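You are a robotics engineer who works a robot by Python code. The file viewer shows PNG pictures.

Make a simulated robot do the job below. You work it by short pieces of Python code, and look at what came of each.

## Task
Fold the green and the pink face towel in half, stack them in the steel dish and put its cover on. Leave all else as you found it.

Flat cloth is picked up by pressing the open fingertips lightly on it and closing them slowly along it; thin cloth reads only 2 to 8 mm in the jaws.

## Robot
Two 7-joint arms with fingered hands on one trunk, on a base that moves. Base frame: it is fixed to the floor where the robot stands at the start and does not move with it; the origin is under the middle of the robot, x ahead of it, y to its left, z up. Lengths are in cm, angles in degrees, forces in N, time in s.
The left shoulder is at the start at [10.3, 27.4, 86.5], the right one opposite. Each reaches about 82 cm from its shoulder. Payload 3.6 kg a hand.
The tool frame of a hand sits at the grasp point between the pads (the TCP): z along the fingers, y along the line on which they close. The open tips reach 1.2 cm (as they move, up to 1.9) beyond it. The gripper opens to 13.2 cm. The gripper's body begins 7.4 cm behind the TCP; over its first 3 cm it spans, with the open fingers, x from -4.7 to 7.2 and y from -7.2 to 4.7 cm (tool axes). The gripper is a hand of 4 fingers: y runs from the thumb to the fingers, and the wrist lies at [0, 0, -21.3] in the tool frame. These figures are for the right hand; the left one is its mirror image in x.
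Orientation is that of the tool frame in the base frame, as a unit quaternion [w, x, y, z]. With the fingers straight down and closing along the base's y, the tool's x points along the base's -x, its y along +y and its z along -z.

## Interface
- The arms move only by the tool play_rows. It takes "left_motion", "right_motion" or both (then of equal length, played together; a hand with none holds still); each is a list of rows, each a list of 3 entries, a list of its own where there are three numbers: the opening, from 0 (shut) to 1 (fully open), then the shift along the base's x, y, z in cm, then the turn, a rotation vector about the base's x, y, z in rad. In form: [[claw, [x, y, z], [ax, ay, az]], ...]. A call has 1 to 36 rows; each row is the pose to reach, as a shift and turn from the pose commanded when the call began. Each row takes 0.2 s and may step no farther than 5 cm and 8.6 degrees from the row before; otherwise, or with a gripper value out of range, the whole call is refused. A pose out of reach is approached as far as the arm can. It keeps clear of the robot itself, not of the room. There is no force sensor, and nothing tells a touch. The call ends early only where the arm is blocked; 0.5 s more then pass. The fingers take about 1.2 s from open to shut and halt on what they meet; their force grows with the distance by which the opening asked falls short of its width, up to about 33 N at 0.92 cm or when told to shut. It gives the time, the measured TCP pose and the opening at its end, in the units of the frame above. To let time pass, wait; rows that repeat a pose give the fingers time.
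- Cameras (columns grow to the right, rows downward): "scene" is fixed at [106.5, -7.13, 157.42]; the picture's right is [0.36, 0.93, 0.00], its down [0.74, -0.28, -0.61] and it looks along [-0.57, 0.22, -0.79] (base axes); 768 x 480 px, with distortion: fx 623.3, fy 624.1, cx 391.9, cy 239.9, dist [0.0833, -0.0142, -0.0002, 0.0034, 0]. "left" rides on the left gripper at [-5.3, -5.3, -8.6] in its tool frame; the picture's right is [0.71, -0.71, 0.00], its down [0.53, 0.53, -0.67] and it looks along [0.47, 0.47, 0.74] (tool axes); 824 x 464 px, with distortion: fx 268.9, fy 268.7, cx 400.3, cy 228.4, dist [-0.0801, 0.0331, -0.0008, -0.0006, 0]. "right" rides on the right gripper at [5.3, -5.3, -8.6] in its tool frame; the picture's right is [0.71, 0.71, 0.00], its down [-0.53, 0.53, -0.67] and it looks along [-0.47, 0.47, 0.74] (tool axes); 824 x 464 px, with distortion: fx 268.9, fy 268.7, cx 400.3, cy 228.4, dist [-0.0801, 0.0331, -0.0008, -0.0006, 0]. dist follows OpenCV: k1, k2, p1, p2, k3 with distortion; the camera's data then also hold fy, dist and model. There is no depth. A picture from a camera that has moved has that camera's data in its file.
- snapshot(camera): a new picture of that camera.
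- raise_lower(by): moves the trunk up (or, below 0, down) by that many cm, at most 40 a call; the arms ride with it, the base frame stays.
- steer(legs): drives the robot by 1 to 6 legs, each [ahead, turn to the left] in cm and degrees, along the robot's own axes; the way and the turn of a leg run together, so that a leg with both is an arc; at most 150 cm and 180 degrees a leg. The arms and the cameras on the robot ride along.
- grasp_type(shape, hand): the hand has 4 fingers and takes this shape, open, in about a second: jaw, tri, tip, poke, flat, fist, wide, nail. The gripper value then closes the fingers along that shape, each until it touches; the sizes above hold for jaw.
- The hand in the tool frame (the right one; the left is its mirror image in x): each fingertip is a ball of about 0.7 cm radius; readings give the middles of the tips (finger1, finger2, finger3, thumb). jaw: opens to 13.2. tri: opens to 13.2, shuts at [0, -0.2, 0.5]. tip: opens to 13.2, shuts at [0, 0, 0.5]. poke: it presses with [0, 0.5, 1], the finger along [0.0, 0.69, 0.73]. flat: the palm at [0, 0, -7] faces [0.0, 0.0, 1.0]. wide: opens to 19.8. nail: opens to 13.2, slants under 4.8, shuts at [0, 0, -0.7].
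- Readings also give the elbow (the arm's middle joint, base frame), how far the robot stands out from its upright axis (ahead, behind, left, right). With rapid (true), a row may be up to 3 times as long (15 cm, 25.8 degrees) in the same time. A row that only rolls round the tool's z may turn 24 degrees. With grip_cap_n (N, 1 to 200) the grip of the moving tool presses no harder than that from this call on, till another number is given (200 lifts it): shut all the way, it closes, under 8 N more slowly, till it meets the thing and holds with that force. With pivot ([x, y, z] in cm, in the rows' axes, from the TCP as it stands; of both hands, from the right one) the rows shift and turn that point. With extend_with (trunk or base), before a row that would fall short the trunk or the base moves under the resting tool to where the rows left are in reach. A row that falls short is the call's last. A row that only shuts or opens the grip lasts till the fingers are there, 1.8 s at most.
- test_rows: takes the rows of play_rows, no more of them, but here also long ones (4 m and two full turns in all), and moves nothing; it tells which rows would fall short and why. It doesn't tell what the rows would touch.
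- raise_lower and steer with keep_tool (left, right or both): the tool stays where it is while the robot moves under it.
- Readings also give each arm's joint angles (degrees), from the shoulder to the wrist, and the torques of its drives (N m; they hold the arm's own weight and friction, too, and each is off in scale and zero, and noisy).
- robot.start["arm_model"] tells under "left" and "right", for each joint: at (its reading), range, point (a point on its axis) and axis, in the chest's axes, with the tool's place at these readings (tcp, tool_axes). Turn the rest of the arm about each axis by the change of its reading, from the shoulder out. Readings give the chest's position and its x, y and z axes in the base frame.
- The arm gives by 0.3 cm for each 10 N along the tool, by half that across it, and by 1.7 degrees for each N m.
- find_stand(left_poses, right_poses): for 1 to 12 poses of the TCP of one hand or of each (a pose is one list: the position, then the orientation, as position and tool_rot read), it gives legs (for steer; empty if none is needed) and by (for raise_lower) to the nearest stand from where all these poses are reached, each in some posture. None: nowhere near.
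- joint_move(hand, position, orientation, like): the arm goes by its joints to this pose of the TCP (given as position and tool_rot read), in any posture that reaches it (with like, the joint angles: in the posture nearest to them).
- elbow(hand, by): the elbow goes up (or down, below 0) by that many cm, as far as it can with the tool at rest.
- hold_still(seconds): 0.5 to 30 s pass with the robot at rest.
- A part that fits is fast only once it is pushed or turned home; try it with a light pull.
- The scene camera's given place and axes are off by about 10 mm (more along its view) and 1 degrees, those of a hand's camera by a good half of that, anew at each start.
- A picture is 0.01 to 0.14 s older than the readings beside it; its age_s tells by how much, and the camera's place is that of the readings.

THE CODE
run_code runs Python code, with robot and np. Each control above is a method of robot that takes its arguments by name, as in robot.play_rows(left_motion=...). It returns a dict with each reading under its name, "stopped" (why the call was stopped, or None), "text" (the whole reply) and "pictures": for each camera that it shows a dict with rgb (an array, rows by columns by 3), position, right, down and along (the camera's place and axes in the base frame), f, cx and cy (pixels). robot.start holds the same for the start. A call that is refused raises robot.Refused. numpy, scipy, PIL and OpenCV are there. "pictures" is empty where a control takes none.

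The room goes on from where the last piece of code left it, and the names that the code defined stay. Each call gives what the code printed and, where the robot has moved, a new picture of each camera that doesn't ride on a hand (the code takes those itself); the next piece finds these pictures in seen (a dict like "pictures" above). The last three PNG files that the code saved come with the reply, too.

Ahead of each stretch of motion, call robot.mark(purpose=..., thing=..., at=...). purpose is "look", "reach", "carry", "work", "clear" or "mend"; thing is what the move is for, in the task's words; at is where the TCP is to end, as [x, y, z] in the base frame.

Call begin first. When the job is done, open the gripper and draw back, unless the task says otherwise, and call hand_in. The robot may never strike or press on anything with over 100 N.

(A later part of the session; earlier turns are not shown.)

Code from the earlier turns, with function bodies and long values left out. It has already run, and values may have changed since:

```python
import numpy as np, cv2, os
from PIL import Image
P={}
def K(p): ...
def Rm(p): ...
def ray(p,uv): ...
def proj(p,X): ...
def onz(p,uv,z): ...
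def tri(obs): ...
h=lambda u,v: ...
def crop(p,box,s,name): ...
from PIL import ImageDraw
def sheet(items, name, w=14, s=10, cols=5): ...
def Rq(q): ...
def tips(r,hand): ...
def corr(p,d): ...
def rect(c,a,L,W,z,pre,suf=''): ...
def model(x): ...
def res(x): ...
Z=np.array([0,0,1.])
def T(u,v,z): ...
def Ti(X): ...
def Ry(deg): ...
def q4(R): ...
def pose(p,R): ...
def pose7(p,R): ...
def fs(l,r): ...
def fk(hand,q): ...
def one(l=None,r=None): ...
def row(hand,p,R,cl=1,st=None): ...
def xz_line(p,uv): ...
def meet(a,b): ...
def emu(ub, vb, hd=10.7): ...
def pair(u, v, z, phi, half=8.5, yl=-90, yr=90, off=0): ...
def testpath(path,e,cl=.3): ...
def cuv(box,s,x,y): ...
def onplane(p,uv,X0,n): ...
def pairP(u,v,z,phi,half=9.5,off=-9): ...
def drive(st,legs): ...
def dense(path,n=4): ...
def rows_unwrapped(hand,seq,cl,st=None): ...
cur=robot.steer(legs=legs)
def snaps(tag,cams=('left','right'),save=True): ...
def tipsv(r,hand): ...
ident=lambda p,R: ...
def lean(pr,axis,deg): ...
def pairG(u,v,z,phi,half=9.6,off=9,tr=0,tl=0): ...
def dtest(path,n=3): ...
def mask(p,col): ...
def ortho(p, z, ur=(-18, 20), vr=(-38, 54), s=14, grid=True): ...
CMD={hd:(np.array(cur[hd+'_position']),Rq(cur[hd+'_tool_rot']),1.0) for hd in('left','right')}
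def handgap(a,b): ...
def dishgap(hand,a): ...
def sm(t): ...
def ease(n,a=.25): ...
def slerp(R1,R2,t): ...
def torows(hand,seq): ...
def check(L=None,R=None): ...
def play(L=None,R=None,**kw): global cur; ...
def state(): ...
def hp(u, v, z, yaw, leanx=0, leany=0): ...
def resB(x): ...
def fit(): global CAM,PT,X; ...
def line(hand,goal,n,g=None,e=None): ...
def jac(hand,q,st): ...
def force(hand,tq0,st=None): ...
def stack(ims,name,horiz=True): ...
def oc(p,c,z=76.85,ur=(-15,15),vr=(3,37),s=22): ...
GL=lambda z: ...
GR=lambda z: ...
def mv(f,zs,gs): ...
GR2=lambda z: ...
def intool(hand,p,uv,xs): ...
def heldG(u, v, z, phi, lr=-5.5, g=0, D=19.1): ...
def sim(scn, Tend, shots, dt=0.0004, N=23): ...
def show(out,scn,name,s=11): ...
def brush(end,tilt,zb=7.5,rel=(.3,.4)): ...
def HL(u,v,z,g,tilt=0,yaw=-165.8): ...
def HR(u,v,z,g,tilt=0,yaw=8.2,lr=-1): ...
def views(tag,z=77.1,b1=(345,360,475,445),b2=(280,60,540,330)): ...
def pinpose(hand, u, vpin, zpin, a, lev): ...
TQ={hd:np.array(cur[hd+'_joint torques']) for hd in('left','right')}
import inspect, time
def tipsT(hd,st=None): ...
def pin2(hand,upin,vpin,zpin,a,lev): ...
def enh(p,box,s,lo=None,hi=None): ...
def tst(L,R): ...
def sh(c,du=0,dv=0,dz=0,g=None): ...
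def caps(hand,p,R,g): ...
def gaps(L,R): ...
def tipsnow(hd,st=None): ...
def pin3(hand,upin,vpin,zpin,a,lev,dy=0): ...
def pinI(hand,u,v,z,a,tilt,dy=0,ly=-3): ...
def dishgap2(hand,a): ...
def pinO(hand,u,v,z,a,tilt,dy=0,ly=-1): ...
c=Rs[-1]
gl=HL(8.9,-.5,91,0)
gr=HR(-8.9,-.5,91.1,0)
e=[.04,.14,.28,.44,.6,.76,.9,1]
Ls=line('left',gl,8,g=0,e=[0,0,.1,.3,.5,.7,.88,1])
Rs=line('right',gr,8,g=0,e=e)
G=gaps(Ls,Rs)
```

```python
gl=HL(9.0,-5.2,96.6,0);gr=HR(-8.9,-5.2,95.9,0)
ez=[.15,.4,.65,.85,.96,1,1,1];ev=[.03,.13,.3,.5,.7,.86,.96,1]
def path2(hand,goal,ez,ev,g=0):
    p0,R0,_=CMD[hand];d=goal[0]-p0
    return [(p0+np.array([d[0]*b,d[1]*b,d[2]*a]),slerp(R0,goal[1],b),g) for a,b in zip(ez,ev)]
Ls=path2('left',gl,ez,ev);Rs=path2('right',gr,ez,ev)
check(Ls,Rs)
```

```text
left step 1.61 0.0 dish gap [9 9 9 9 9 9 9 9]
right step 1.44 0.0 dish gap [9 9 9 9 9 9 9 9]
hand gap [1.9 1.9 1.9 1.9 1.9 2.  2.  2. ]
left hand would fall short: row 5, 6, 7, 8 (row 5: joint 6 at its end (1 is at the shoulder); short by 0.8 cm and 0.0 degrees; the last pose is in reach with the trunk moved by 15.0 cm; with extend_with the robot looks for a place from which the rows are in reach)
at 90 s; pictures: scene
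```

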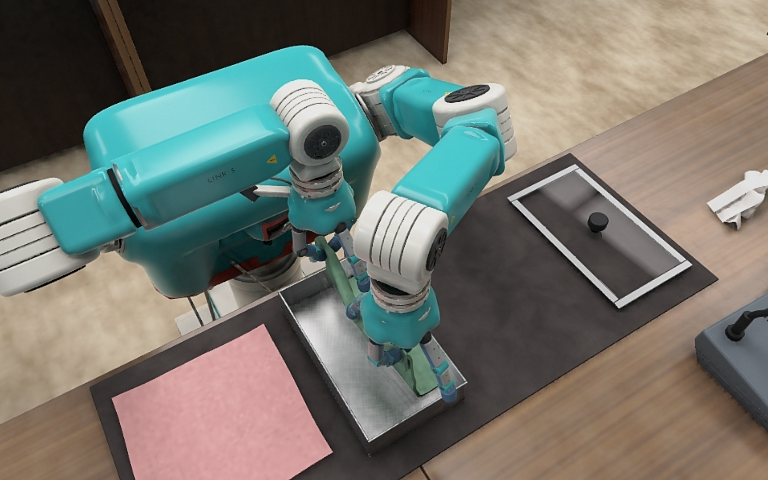

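```python
for tl in (-6,-10,-15):
    gl=HL(9.0,-5.2,96.6,0,tl);gr=HR(-8.9,-5.2,95.9,0,tl)
    Ls=path2('left',gl,ez,ev);Rs=path2('right',gr,ez,ev)
    print(tl);check(Ls,Rs)
```

```text
-6
left step 1.61 1.2 dish gap [9 9 9 9 9 9 9 9]
right step 1.44 1.2 dish gap [9 9 9 9 9 9 9 9]
hand gap [1.9 1.9 1.9 1.9 2.  2.  2.  2. ]
left hand would fall short: row 6 (row 6: the arm would meet the robot's body; short by 0.3 cm and 0.0 degrees; the last pose is in reach with the trunk moved by 5.0 cm; with extend_with the robot looks for a place from which the rows are in reach)
-10
left step 1.61 2.0 dish gap [9 9 9 9 9 9 9 9]
right step 1.44 2.0 dish gap [9 9 9 9 9 9 9 9]
hand gap [1.9 1.9 1.9 2.  2.  2.  2.  2.1]
every row is in reach
-15
left step 1.61 3.0 dish gap [9 9 9 9 9 9 9 9]
right step 1.44 3.0 dish gap [9 9 9 9 9 9 9 9]
hand gap [1.9 1.9 1.9 2.  2.  2.1 2.1 2.1]
every row is in reach
at 90 s; pictures: scene
```

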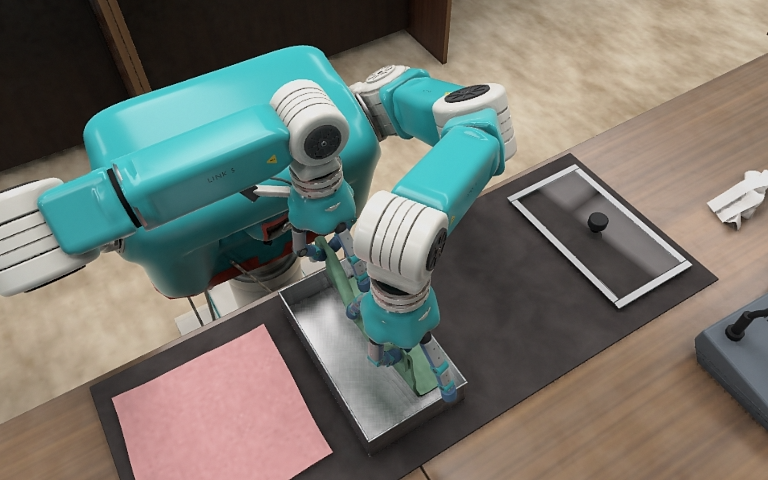

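```python
gl=HL(9.05,-4.8,96.5,0,-15);gr=HR(-8.9,-4.8,95.8,0,-15)
Ls=path2('left',gl,ez,ev);Rs=path2('right',gr,ez,ev)
robot.mark(purpose='mend',thing='green face towel',at=[float(x) for x in Ls[-1][0]])
play(Ls,Rs)
time.sleep(1.5)
o=snaps('38',('left','right','scene'),save=False)
Image.fromarray(P['left38']['rgb']).resize((1648,928),Image.BICUBIC).save('a.png')
Image.fromarray(P['right38']['rgb']).resize((1648,928),Image.BICUBIC).save('b.png')
crop(P['scene38'],(270,200,490,460),5,'c.png')
```

```text
t 92.4 stopped None
left [ 8.82 -4.9  96.69] err [-0.2  -0.14  0.19] [ 0.    0.22 -0.11] gap 1.22 
  tips [[-7.4, -0.01, 0.4], [0.07, 0.52, 0.22], [7.52, 0.02, 0.38], [-0.09, -0.91, 0.26]] 
  tq [14.14, 5.25, 3.61, -0.83, 0.17, 0.26, 0.09] q [138.6, 23.8, -71.6, 38.6, 118.8, -104.2, -20.3]
right [-8.83 -4.76 96.03] err [0.06 0.05 0.23] [-0.35  0.1  -0.02] gap 1.48 
  tips [[7.45, 0.0, 0.38], [0.01, 0.57, 0.12], [-7.49, 0.02, 0.38], [0.03, -0.99, 0.32]] 
  tq [9.21, 5.17, 3.79, -2.76, 0.12, -0.1, 0.02] q [153.2, 34.6, -81.8, 82.2, 134.7, -112.4, -16.1]
at 94 s; pictures: scene, a.png, b.png, c.png
```

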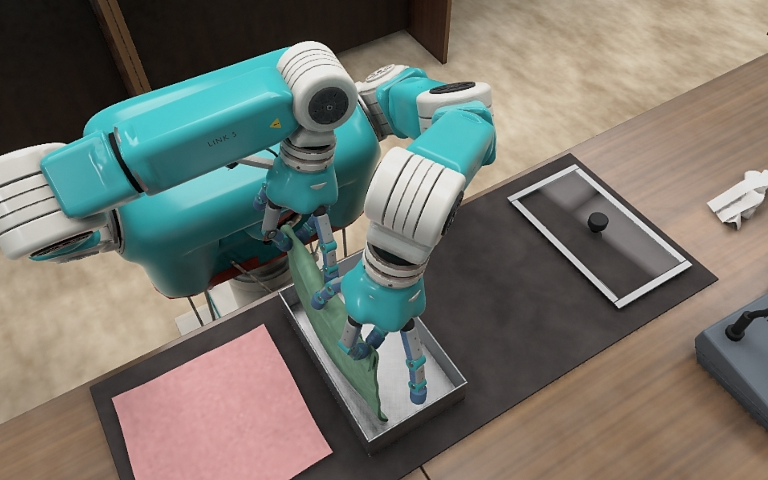

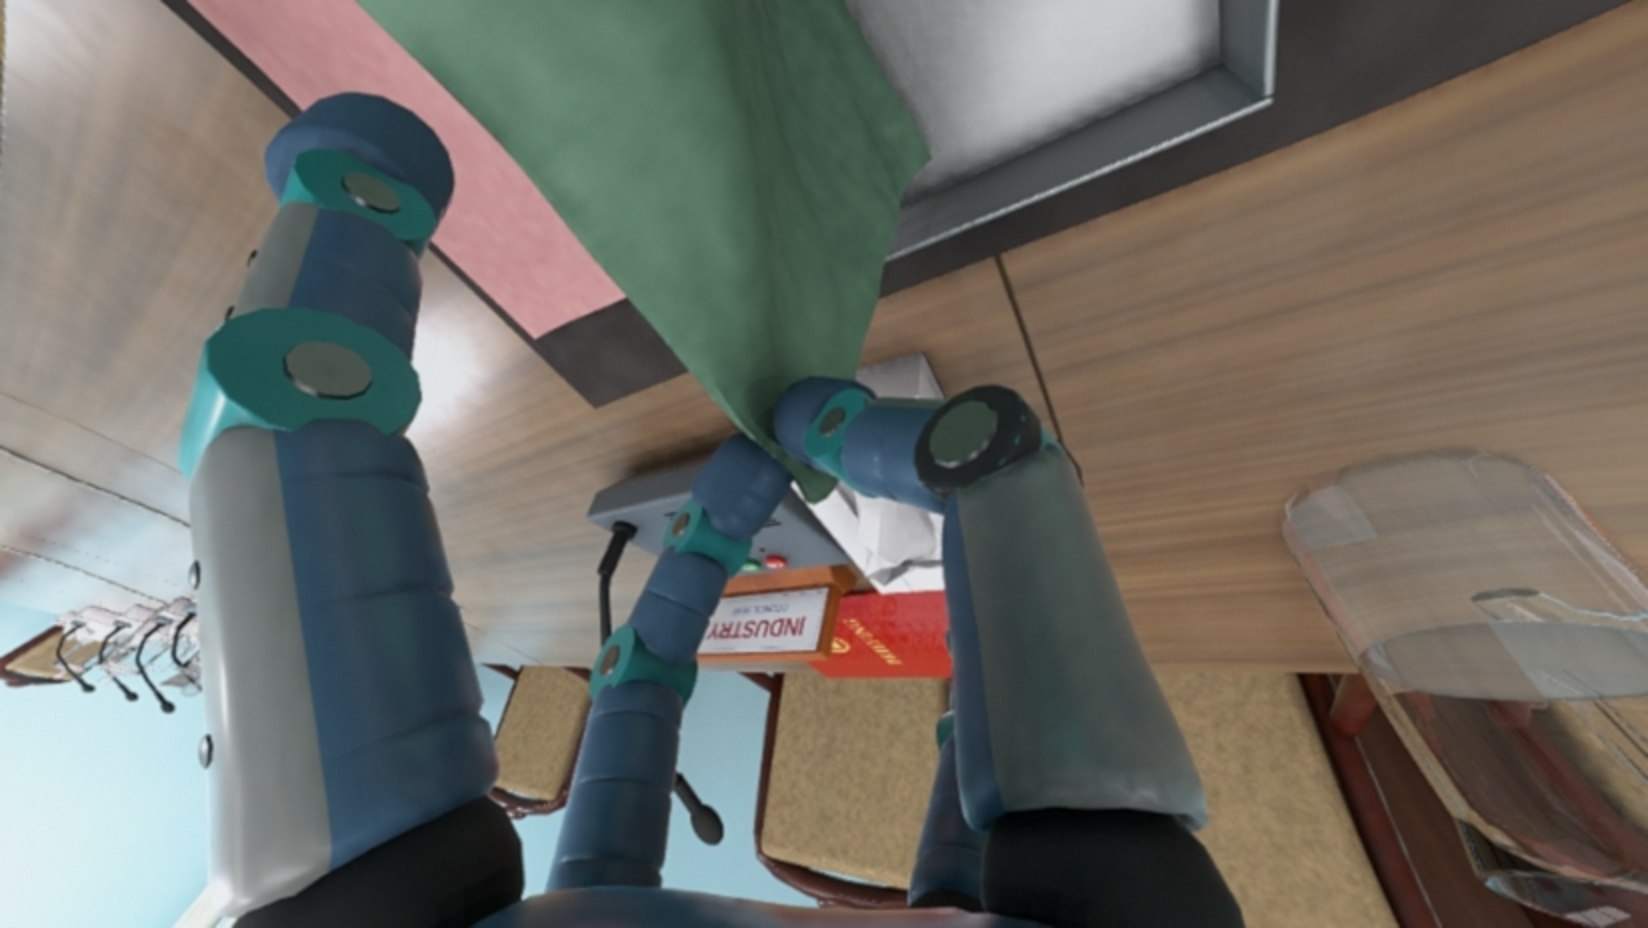

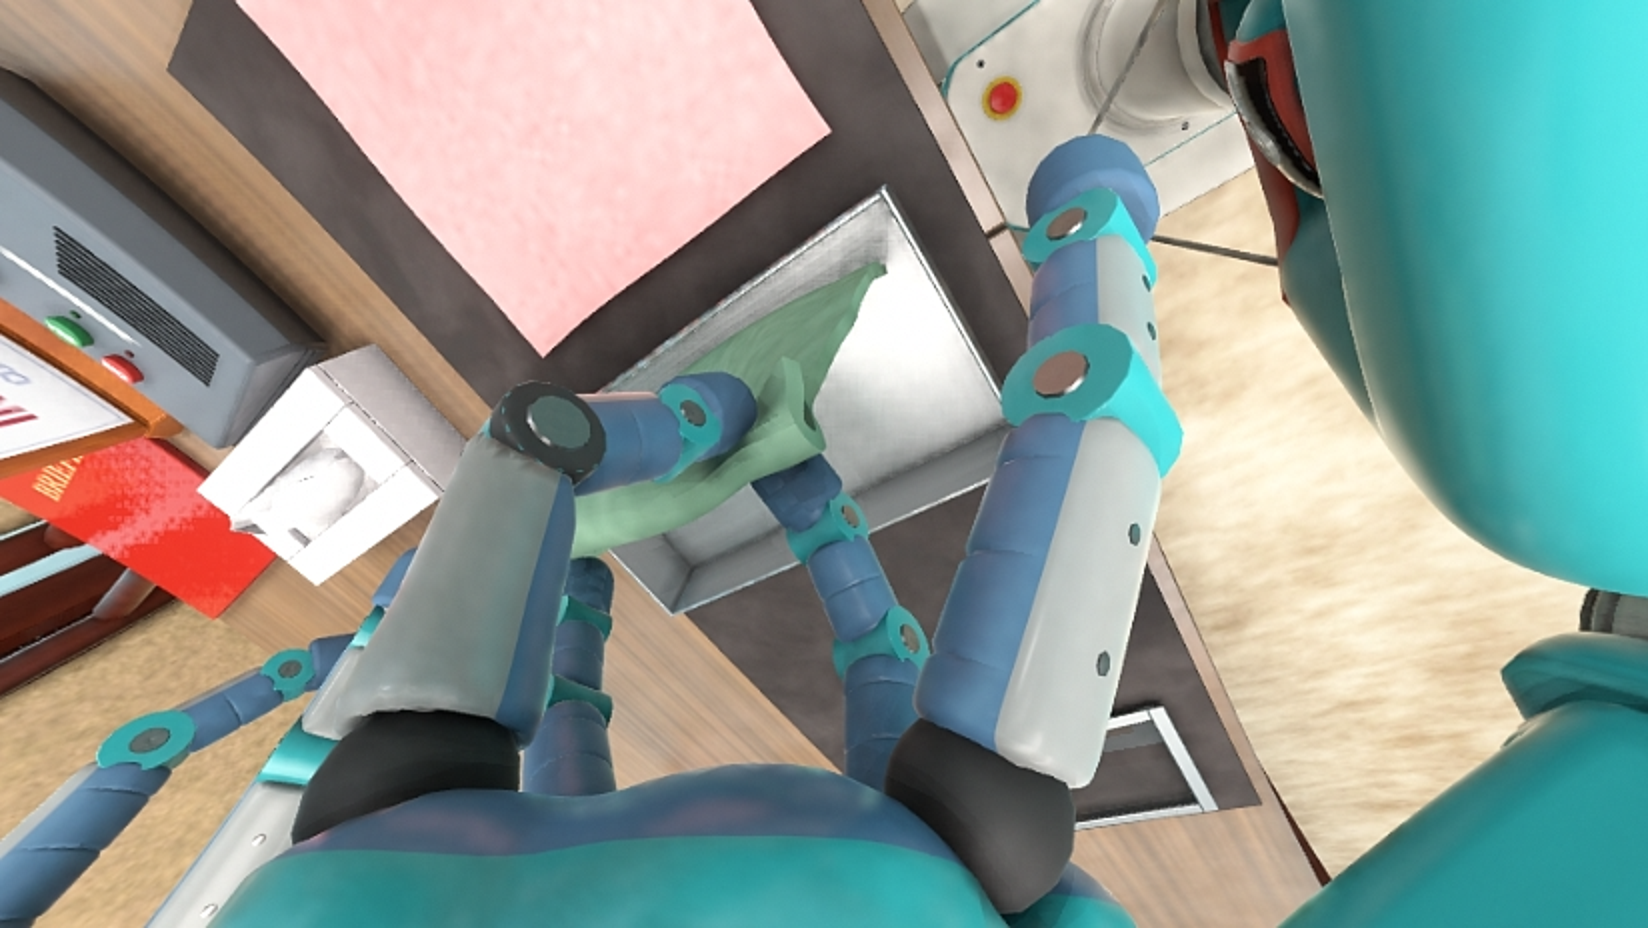

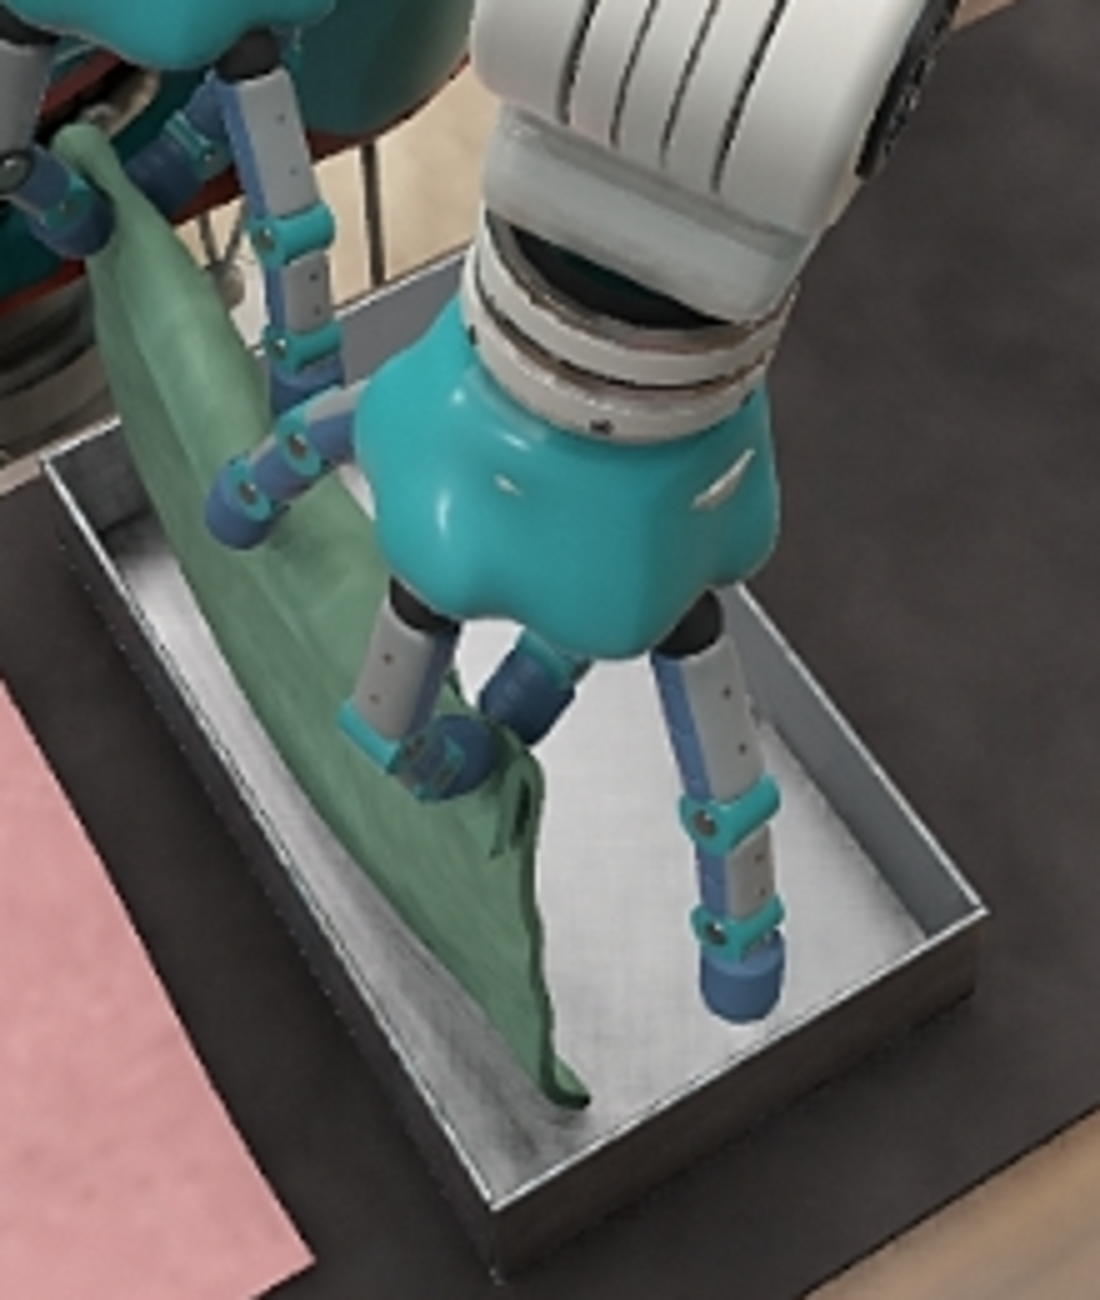

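```python
pL=corr(P['left38'],CAM['left']);pS=corr(P['scene38'],CAM['scene']);pR=corr(P['right38'],CAM['right'])
X,e=tri([(pL,h(930,158)),(pS,cuv((270,200),5,588,1100))]);print(Ti(X).round(2),e)
for z in(76.7,77.5,78.5): print(z,Ti(onz(pR,h(885,268),z)).round(2),Ti(onz(pL,h(930,158),z)).round(2))
enh(P['scene38'],(360,385,410,435),20,20,200).save('a.png')
enh(P['right38'],(380,100,470,200),11,40,255).save('b.png')
enh(P['left38'],(380,0,500,150),8,20,200).save('c.png')
```

```text
[10.63 -3.47 78.2 ] [0.008264467750027213, 0.008264467750024899]
76.7 [-10.85  -4.21  76.7 ] [11.1  -3.73 76.7 ]
77.5 [-10.95  -4.32  77.5 ] [10.85 -3.59 77.5 ]
78.5 [-11.07  -4.46  78.5 ] [10.54 -3.4  78.5 ]
at 94 s; pictures: a.png, b.png, c.png
```

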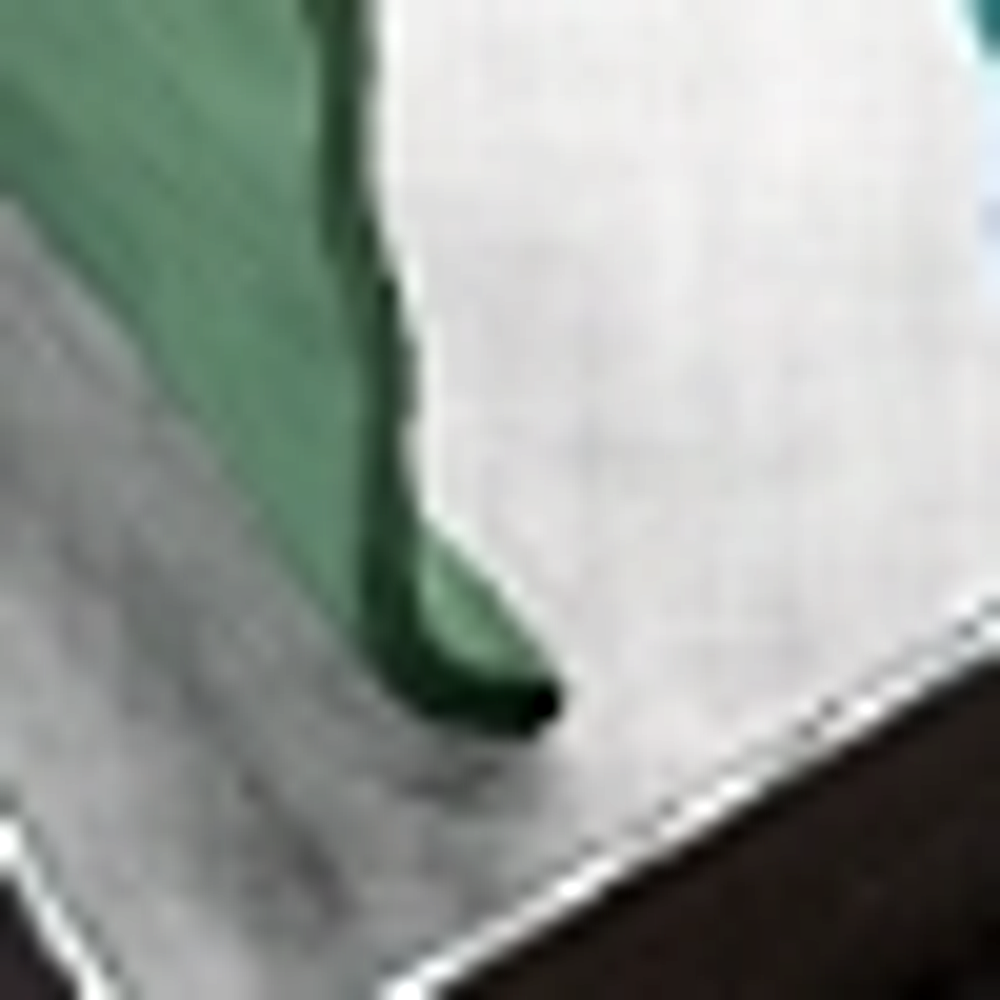

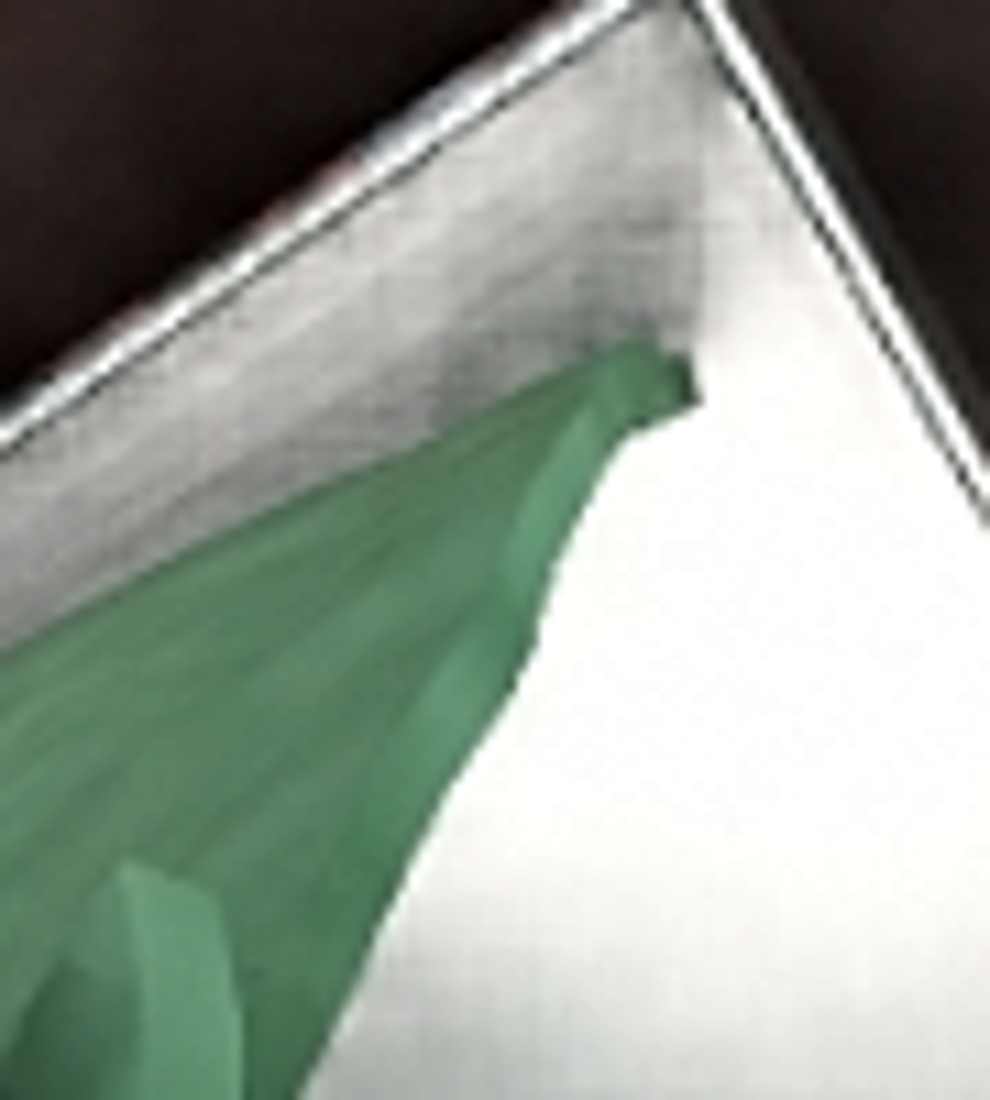

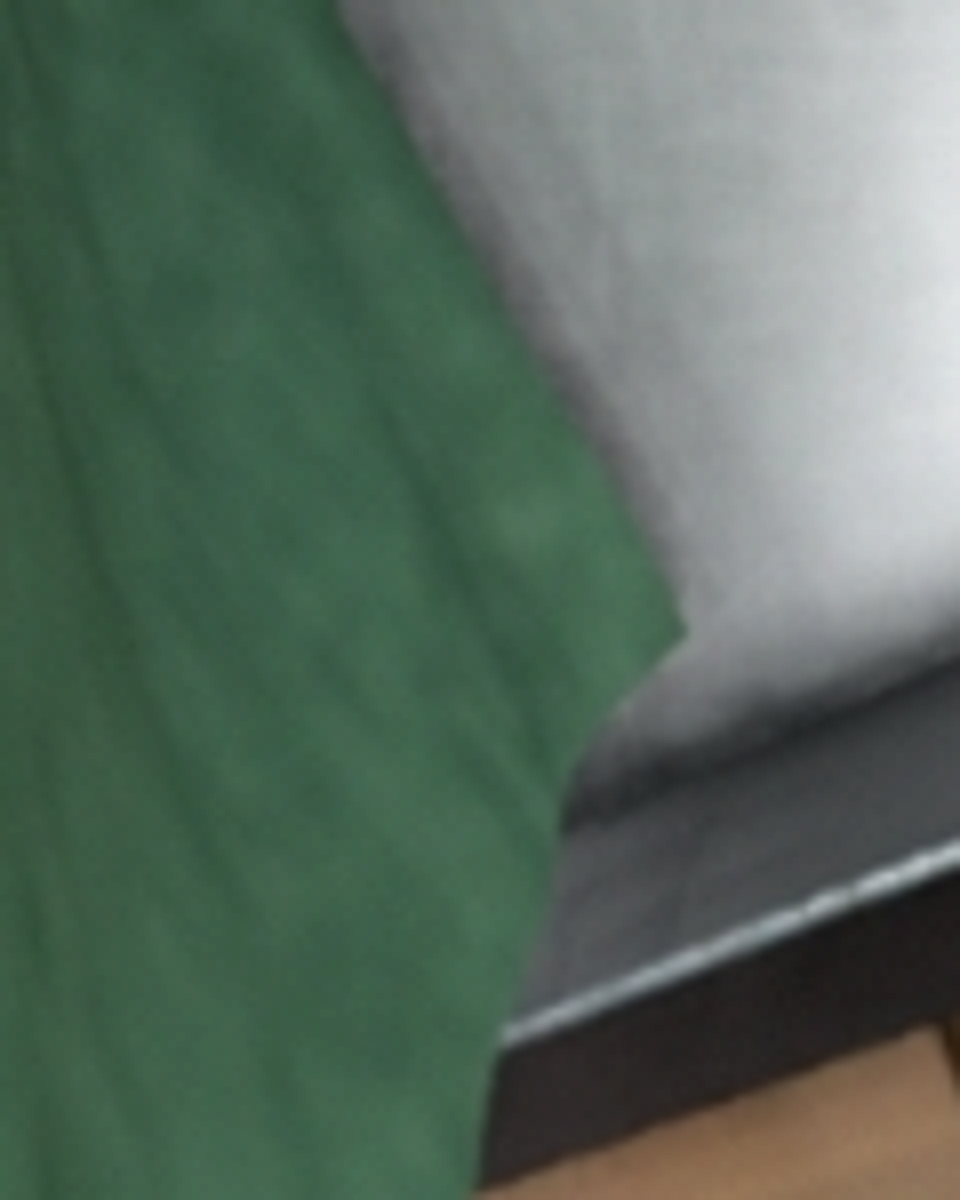

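```python
o=snaps('39',('left','right','scene'),save=False)
stack([enh(P['scene38'],(280,280,410,435),6,20,200),enh(P['scene39'],(280,280,410,435),6,20,200)],'a.png')
stack([enh(P['left38'],(300,0,500,220),4,20,200),enh(P['left39'],(300,0,500,220),4,20,200)],'b.png')
```

```text
at 94 s; pictures: a.png, b.png
```

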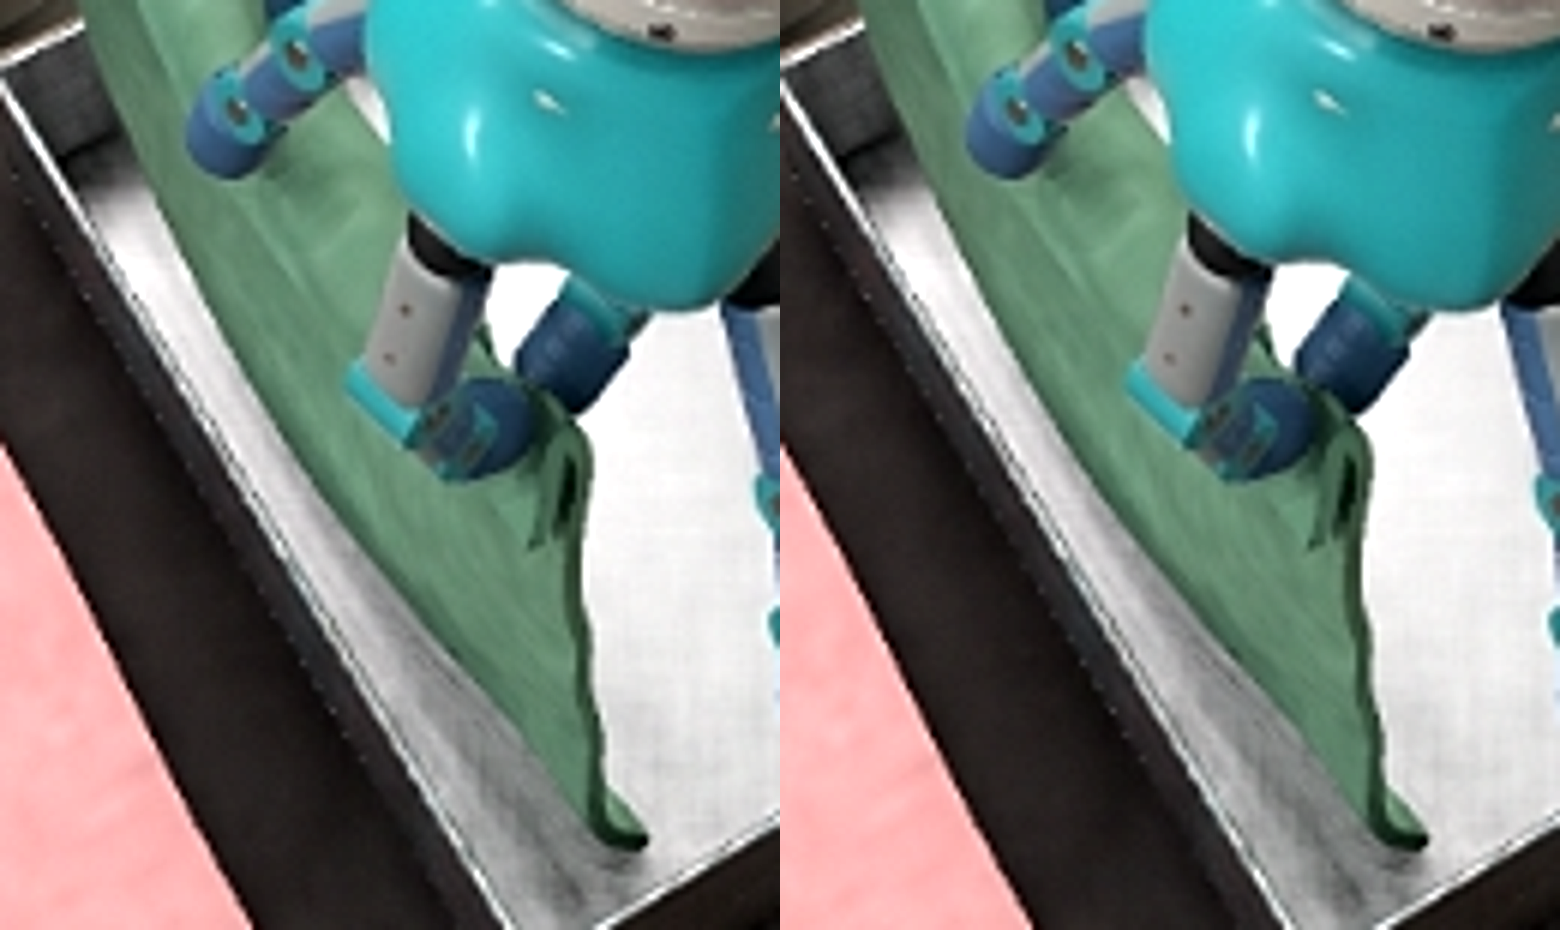

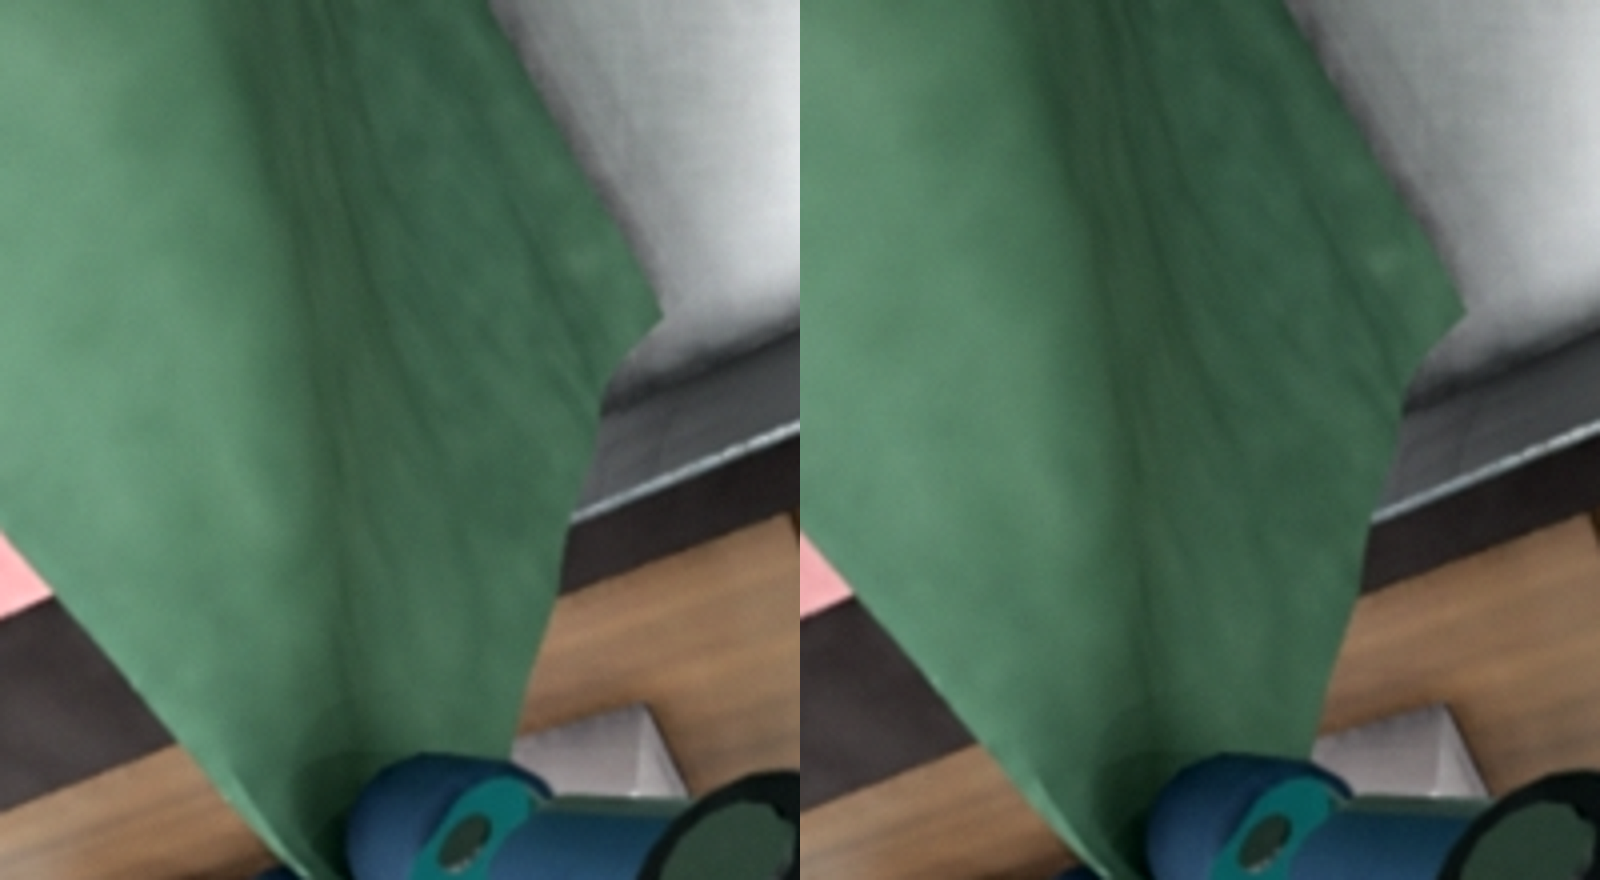

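```python
for tl in (-15,-25,-35):
  for (v,z) in((-5,100.8),(-10.5,100.8)):
    print(tl,v,z);tst([HL(9.05,v,z,0,tl)],[HR(-8.9,v,z-.3,0,tl)])
```

```text
-15 -5 100.8
left hand would fall short: row 1 (row 1: the arm is stretched; short by 1.1 cm and 0.0 degrees; the last pose is in reach with the trunk moved by 5.0 cm; with extend_with the robot looks for a place from which the rows are in reach)
-15 -10.5 100.8
left hand would fall short: row 1 (row 1: the arm is stretched; short by 4.5 cm and 0.0 degrees; the last pose is in reach with the trunk moved by 20.0 cm; with extend_with the robot looks for a place from which the rows are in reach)
-25 -5 100.8
right hand would fall short: row 1 (row 1: joint 1, 6 at its end (1 is at the shoulder); short by 0.7 cm and 2.0 degrees; the last pose is in reach with the trunk moved by 5.0 cm; with extend_with the robot looks for a place from which the rows are in reach)
-25 -10.5 100.8
left hand would fall short: row 1 (row 1: the arm is stretched; short by 1.9 cm and 2.0 degrees; the last pose is in reach with the trunk moved by 5.0 cm; with extend_with the robot looks for a place from which the rows are in reach)
right hand would fall short: row 1 (row 1: joint 1, 6 at its end (1 is at the shoulder); short by 0.5 cm and 1.0 degrees; the last pose is in reach with the trunk moved by 5.0 cm; with extend_with the robot looks for a place from which the rows are in reach)
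-35 -5 100.8
right hand would fall short: row 1 (row 1: joint 1, 6 at its end (1 is at the shoulder); short by 2.0 cm and 8.0 degrees; the last pose is in reach with the trunk moved by 5.0 cm; with extend_with the robot looks for a place from which the rows are in reach)
-35 -10.5 100.8
right hand would fall short: row 1 (row 1: joint 1, 6 at its end (1 is at the shoulder); short by 2.6 cm and 7.0 degrees; the last pose is in reach with the trunk moved by 5.0 cm; with extend_with the robot looks for a place from which the rows are in reach)
at 94 s; pictures: scene
```

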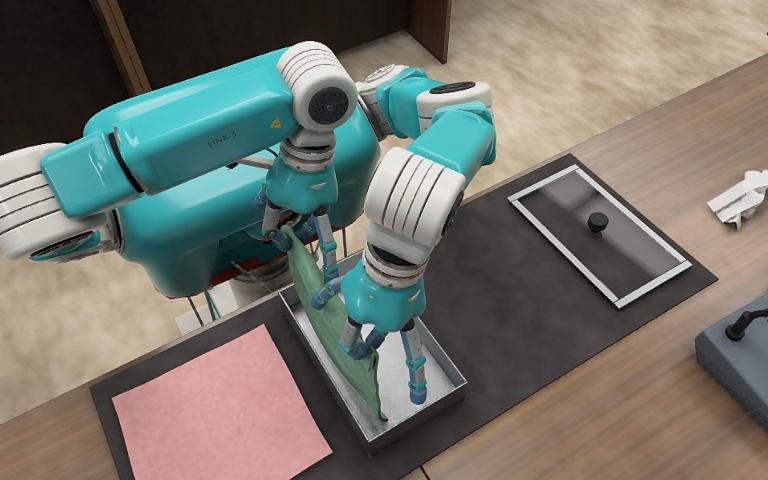

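```python
robot.mark(purpose='mend',thing='green face towel',at=[float(x) for x in CMD['left'][0]+Z*5])
old={hd:np.array(cur[hd+'_position']) for hd in('left','right')}
cur=robot.raise_lower(by=5)
print(cur['text'])
for hd in('left','right'):
    print(hd,(np.array(cur[hd+'_position'])-old[hd]).round(2));CMD[hd]=sh(CMD[hd],dz=5)
state()
for tl in (-20,-25,-30,-35):
    print(tl);tst([HL(9.05,-10.5,100.8,0,tl)],[HR(-8.9,-10.5,100.3,0,-15)])
```

```text
time: 95.4
left_position: [75.55, 1.71, 101.48]
left_tool_rot: [0.128, 0.968, 0.214, -0.006]
left_finger_gap: 1.22
left_shape: tip
left_fingertips: [[-7.4, -0.01, 0.4], [0.07, 0.52, 0.22], [7.52, 0.02, 0.38], [-0.09, -0.91, 0.26]]
left_joint angles: [129.1, 13.5, -36.5, 28.0, 82.9, -115.2, -24.5]
left_joint torques: [14.39, 5.9, 2.49, 1.62, 0.22, 0.14, 0.11]
left_elbow: [53.34, 18.39, 106.1]
right_position: [57.91, -1.47, 101.0]
right_tool_rot: [0.011, -0.165, 0.978, -0.127]
right_finger_gap: 1.48
right_shape: tip
right_fingertips: [[7.45, 0.0, 0.38], [0.01, 0.57, 0.12], [-7.49, 0.02, 0.38], [0.03, -0.99, 0.32]]
right_joint angles: [144.9, 33.0, -76.2, 80.3, 130.2, -115.1, -15.6]
right_joint torques: [10.57, 5.56, 4.03, -2.81, 0.13, -0.3, 0.01]
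right_elbow: [56.39, -24.3, 114.35]
trunk travel left (down, up): [-17.5, 50.1]
robot x, y, heading: [22.02, -4.75, 9.7]
stands out: [62.2, 25.9, 34.9, 33.7]
chest position: [26.44, -4.11, 89.75]
chest axes: [[0.9613, 0.168, -0.2185], [-0.1722, 0.9851, 0.0], [0.2152, 0.0376, 0.9758]]
left [0.25 0.01 4.79]
right [-0.02 -0.03  4.97]
left [  9.07  -4.94 101.48] err [ 0.05 -0.13 -0.02] [0.22 0.29 0.  ] gap 1.22 
  tips [[-7.4, -0.01, 0.4], [0.07, 0.52, 0.22], [7.52, 0.02, 0.38], [-0.09, -0.91, 0.26]] 
  tq [14.39, 5.9, 2.49, 1.62, 0.22, 0.14, 0.11] q [129.1, 13.5, -36.5, 28.0, 82.9, -115.2, -24.5]
right [ -8.85  -4.79 101.  ] err [0.04 0.02 0.2 ] [0.22 0.1  0.12] gap 1.48 
  tips [[7.45, 0.0, 0.38], [0.01, 0.57, 0.12], [-7.49, 0.02, 0.38], [0.03, -0.99, 0.32]] 
  tq [10.57, 5.56, 4.03, -2.81, 0.13, -0.3, 0.01] q [144.9, 33.0, -76.2, 80.3, 130.2, -115.1, -15.6]
-20
left hand would fall short: row 1 (row 1: the arm would meet the robot's body; short by 2.5 cm and 2.0 degrees; the last pose is in reach with the trunk moved by 5.0 cm; with extend_with the robot looks for a place from which the rows are in reach)
-25
every row is in reach
-30
every row is in reach
-35
every row is in reach
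at 96 s; pictures: scene
```

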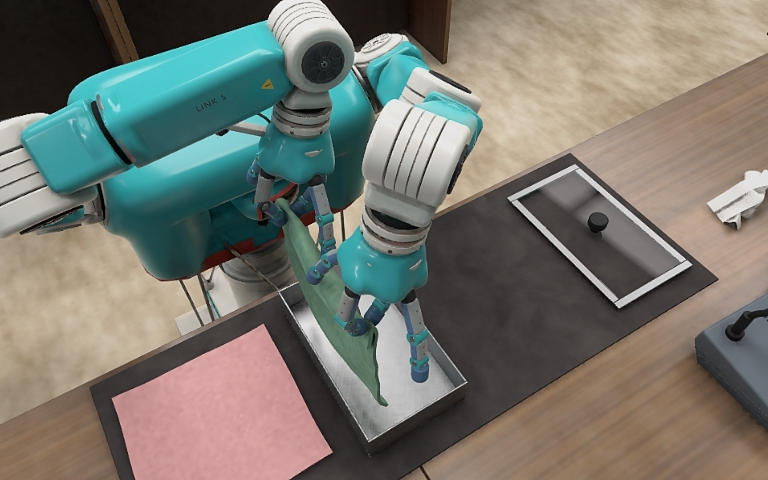

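```python
def sim1(scn,Tend,shots,dt=4e-4,N=23):
    # one layer held by a ridge f from its edge; node 0 = free end; path rows (t,v,z,tilt,gap), z from the dish floor
    B=len(scn);ds=22/(N-1);th=.35;g=981.
    A=lambda k:np.array([s[k] for s in scn],float)[:,None]
    Lb,mu,muc,f,Mf,hk,side,fl=[A(k) for k in('Lb','mu','muc','f','Mf','hook','side','floor')]
    kb=g*Lb**3/ds**3;ks=8e5;kc=2.5e5;kj=kb*1.5;ay=g*Mf/ds**2/kj
    ts=np.arange(0,Tend,dt);PA=np.stack([np.stack([np.interp(ts,np.array(s['path'])[:,0],np.array(s['path'])[:,k]) for k in range(1,5)],1) for s in scn],1)
    kk=np.ones(500)/500;PA=np.apply_along_axis(lambda a:np.convolve(np.pad(a,(499,0),'edge'),kk,'valid'),0,PA)
    s_=np.arange(N)*ds-(22-f)   # >0: flap
    loc=side*np.sign(s_)*np.minimum(abs(s_)*.8,.2)+1j*(.7-abs(s_))
    pin=(abs(s_)>.4)&(abs(s_)<1.6)
    r0=np.exp(1j*np.radians(PA[0,:,2,None]));x=PA[0,:,0,None]+1j*PA[0,:,1,None]+np.where(s_>-1.6,loc*r0,(-side*.2-.9j)*r0-1j*(-s_-1.6))
    x[:,:3]+=hk*np.array([1.5+.45j,.75+.12j,.22])
    v=np.zeros_like(x);d=x[:,1:]-x[:,:-1];a0=np.angle(d[:,1:]/d[:,:-1]);a0[:,:3]*=1.7
    I,J=np.meshgrid(np.arange(N),np.arange(N-1),indexing='ij');ok=(J<I-2)|(J>I+1);out=[]
    def fr(vt,fn,m): return -vt*np.minimum(.45/dt,m*fn/(abs(vt)+1e-6))
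    def contact(pen,nrm,vel,m):
        vn=(vel*nrm.conj()).real;fn=np.maximum(0,kc*pen-200*vn)*(pen>0);return fn*nrm+fr(vel-vn*nrm,fn,m)
    for n,t in enumerate(ts):
        F=np.full(x.shape,-1j*g)-4*v
        d=x[:,1:]-x[:,:-1];l=abs(d);e=d/l;dv=v[:,1:]-v[:,:-1];ff=(ks*(l-ds)+200*(dv*e.conj()).real)*e;F[:,:-1]+=ff;F[:,1:]-=ff
        a=np.angle(e[:,1:]/e[:,:-1]);w=(dv*e.conj()).imag/l;a0=np.clip(a0,a-ay,a+ay);M=kb*(a+.02*(w[:,1:]-w[:,:-1]))+kj*(a-a0)
        f1=M*1j*e[:,:-1]/l[:,:-1];f2=M*1j*e[:,1:]/l[:,1:];F[:,:-2]-=f1;F[:,1:-1]+=f1+f2;F[:,2:]-=f2
        c=PA[n,:,0,None]+1j*PA[n,:,1,None];rot=np.exp(1j*np.radians(PA[n,:,2,None]));gap=PA[n,:,3,None]
        vc=(c-(PA[max(n-1,0),:,0,None]+1j*PA[max(n-1,0),:,1,None]))/dt
        F+=(pin&(gap<.1))*(2e5*(c+loc*rot-x)-300*(v-vc))
        F+=contact(th/2+fl*(abs(x.real)<7.3)-x.imag,np.full(x.shape,1j),v,mu)
        xm=(x[:,1:]+x[:,:-1])/2;vm=(v[:,1:]+v[:,:-1])/2
        for sg in(1,-1):
            q=sg*7.35+1j*np.minimum(x.imag,4.55);dd=x-q;F+=contact(.4-abs(dd),dd/(abs(dd)+1e-9),v,A('mw'))*(x.imag<4.55)
            u=np.clip(((sg*7.35+4.55j-x[:,:-1])*d.conj()).real/l**2,0,1);dd=x[:,:-1]+u*d-(sg*7.35+4.55j);fc=contact(.4-abs(dd),dd/(abs(dd)+1e-9),vm,A('mw'));F[:,:-1]+=fc*(1-u);F[:,1:]+=fc*u
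            p0=c+rot*(sg*(1.0+gap/2)-.3j);p1=c+rot*(sg*(3.9+gap/6)+3.5j);u=np.clip(((x-p0)*(p1-p0).conj()).real/abs(p1-p0)**2,0,1);dd=x-p0-u*(p1-p0);F+=contact(.8-abs(dd),dd/(abs(dd)+1e-9),v-vc,1.)
        if n%25==0: bb,ii,jj=np.nonzero((abs(x[:,:,None]-xm[:,None])<1.6)&ok)
        if len(bb):
            A_=x[bb,jj];D=d[bb,jj];u=np.clip(((x[bb,ii]-A_)*D.conj()).real/abs(D)**2,0,1);dd=x[bb,ii]-A_-u*D;k=abs(dd)<th
            b_,i_,j_,u,dd=bb[k],ii[k],jj[k],u[k],dd[k]
            ff=.4*contact(th-abs(dd),dd/(abs(dd)+1e-9),v[b_,i_]-v[b_,j_]*(1-u)-v[b_,j_+1]*u,muc[b_,0])
            np.add.at(F,(b_,i_),ff);np.add.at(F,(b_,j_),-ff*(1-u));np.add.at(F,(b_,j_+1),-ff*u)
        v+=F*dt;x+=v*dt
        if any(abs(t-s)<dt/2 for s in shots): out.append((x.copy(),PA[n].copy()))
    return out
def show1(out,scn,name,s=8,H=24):
    W,H=24*s,H*s;im=Image.new('RGB',(W*len(out),H*len(scn)),'white');d=ImageDraw.Draw(im)
    for k,(x,pa) in enumerate(out):
        for b in range(len(scn)):
            f=lambda z:(k*W+(z.real+12.5)*s,b*H+H-(z.imag+.5)*s)
            d.line([f(z) for z in(-7.3+4.8j,-7.3+0j,7.3+0j,7.3+4.8j)],fill='gray',width=2)
            c=pa[b,0]+1j*pa[b,1];rot=np.exp(1j*np.radians(pa[b,2]))
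            for sg in(1,-1): d.line([f(c+rot*(sg*(1.0+pa[b,3]/2)-.3j)),f(c+rot*(sg*(3.9+pa[b,3]/6)+3.5j))],fill='lightblue',width=int(1.4*s))
            n=x.shape[1]//2;d.line([f(z) for z in x[b,:n+1]],fill='blue',width=2);d.line([f(z) for z in x[b,n:]],fill='green',width=2)
            d.text((k*W+2,b*H+2),f"{scn[b].get('nm','')} e{x[b,0].real:.1f} top-bot {(x[b,-1]-x[b,0]).real:.1f}",fill='black')
    im.save(name)
def mk(rows,t0=.4): return [(0,)+rows[0]]+[(t0+.2*i,)+r for i,r in enumerate(rows)]
F0=76.55
rows=[(v,z-F0,t,0) for v,z,t in [(-4.8,101.3,-18),(-5.8,101.2,-20),(-7.6,101.1,-22),(-9.2,100.8,-23),(-10,99.8,-23),(-10,98.3,-23),(-9.4,96.8,-22),(-8,95.4,-20),(-6,94,-18),(-3.7,92.4,-16),(-1.4,90.8,-15),(.8,89.2,-15),(2.8,87.8,-15),(4.4,86.9,-15),(5.5,86.4,-15),(5.9,86.2,-15)]]
base=dict(Lb=1.0,mu=.35,mw=.35,muc=.8,f=3,Mf=1.0,hook=1,side=-1,floor=0)
scn=[dict(base,path=mk(rows),nm='a'),dict(base,path=mk(rows),Lb=1.3,Mf=2,nm='b'),dict(base,path=mk(rows),mu=.6,mw=.6,Mf=2,nm='c'),dict(base,path=mk(rows),Lb=.8,Mf=.5,mu=.25,mw=.25,nm='d')]
t=time.time();out=sim1(scn,4.4,[.4,1.4,1.8,2.2,2.6,3.0,3.4,4.3]);show1(out,scn,'a.png');print(time.time()-t)
```

```text
17.470330476760864
at 96 s; pictures: a.png
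```

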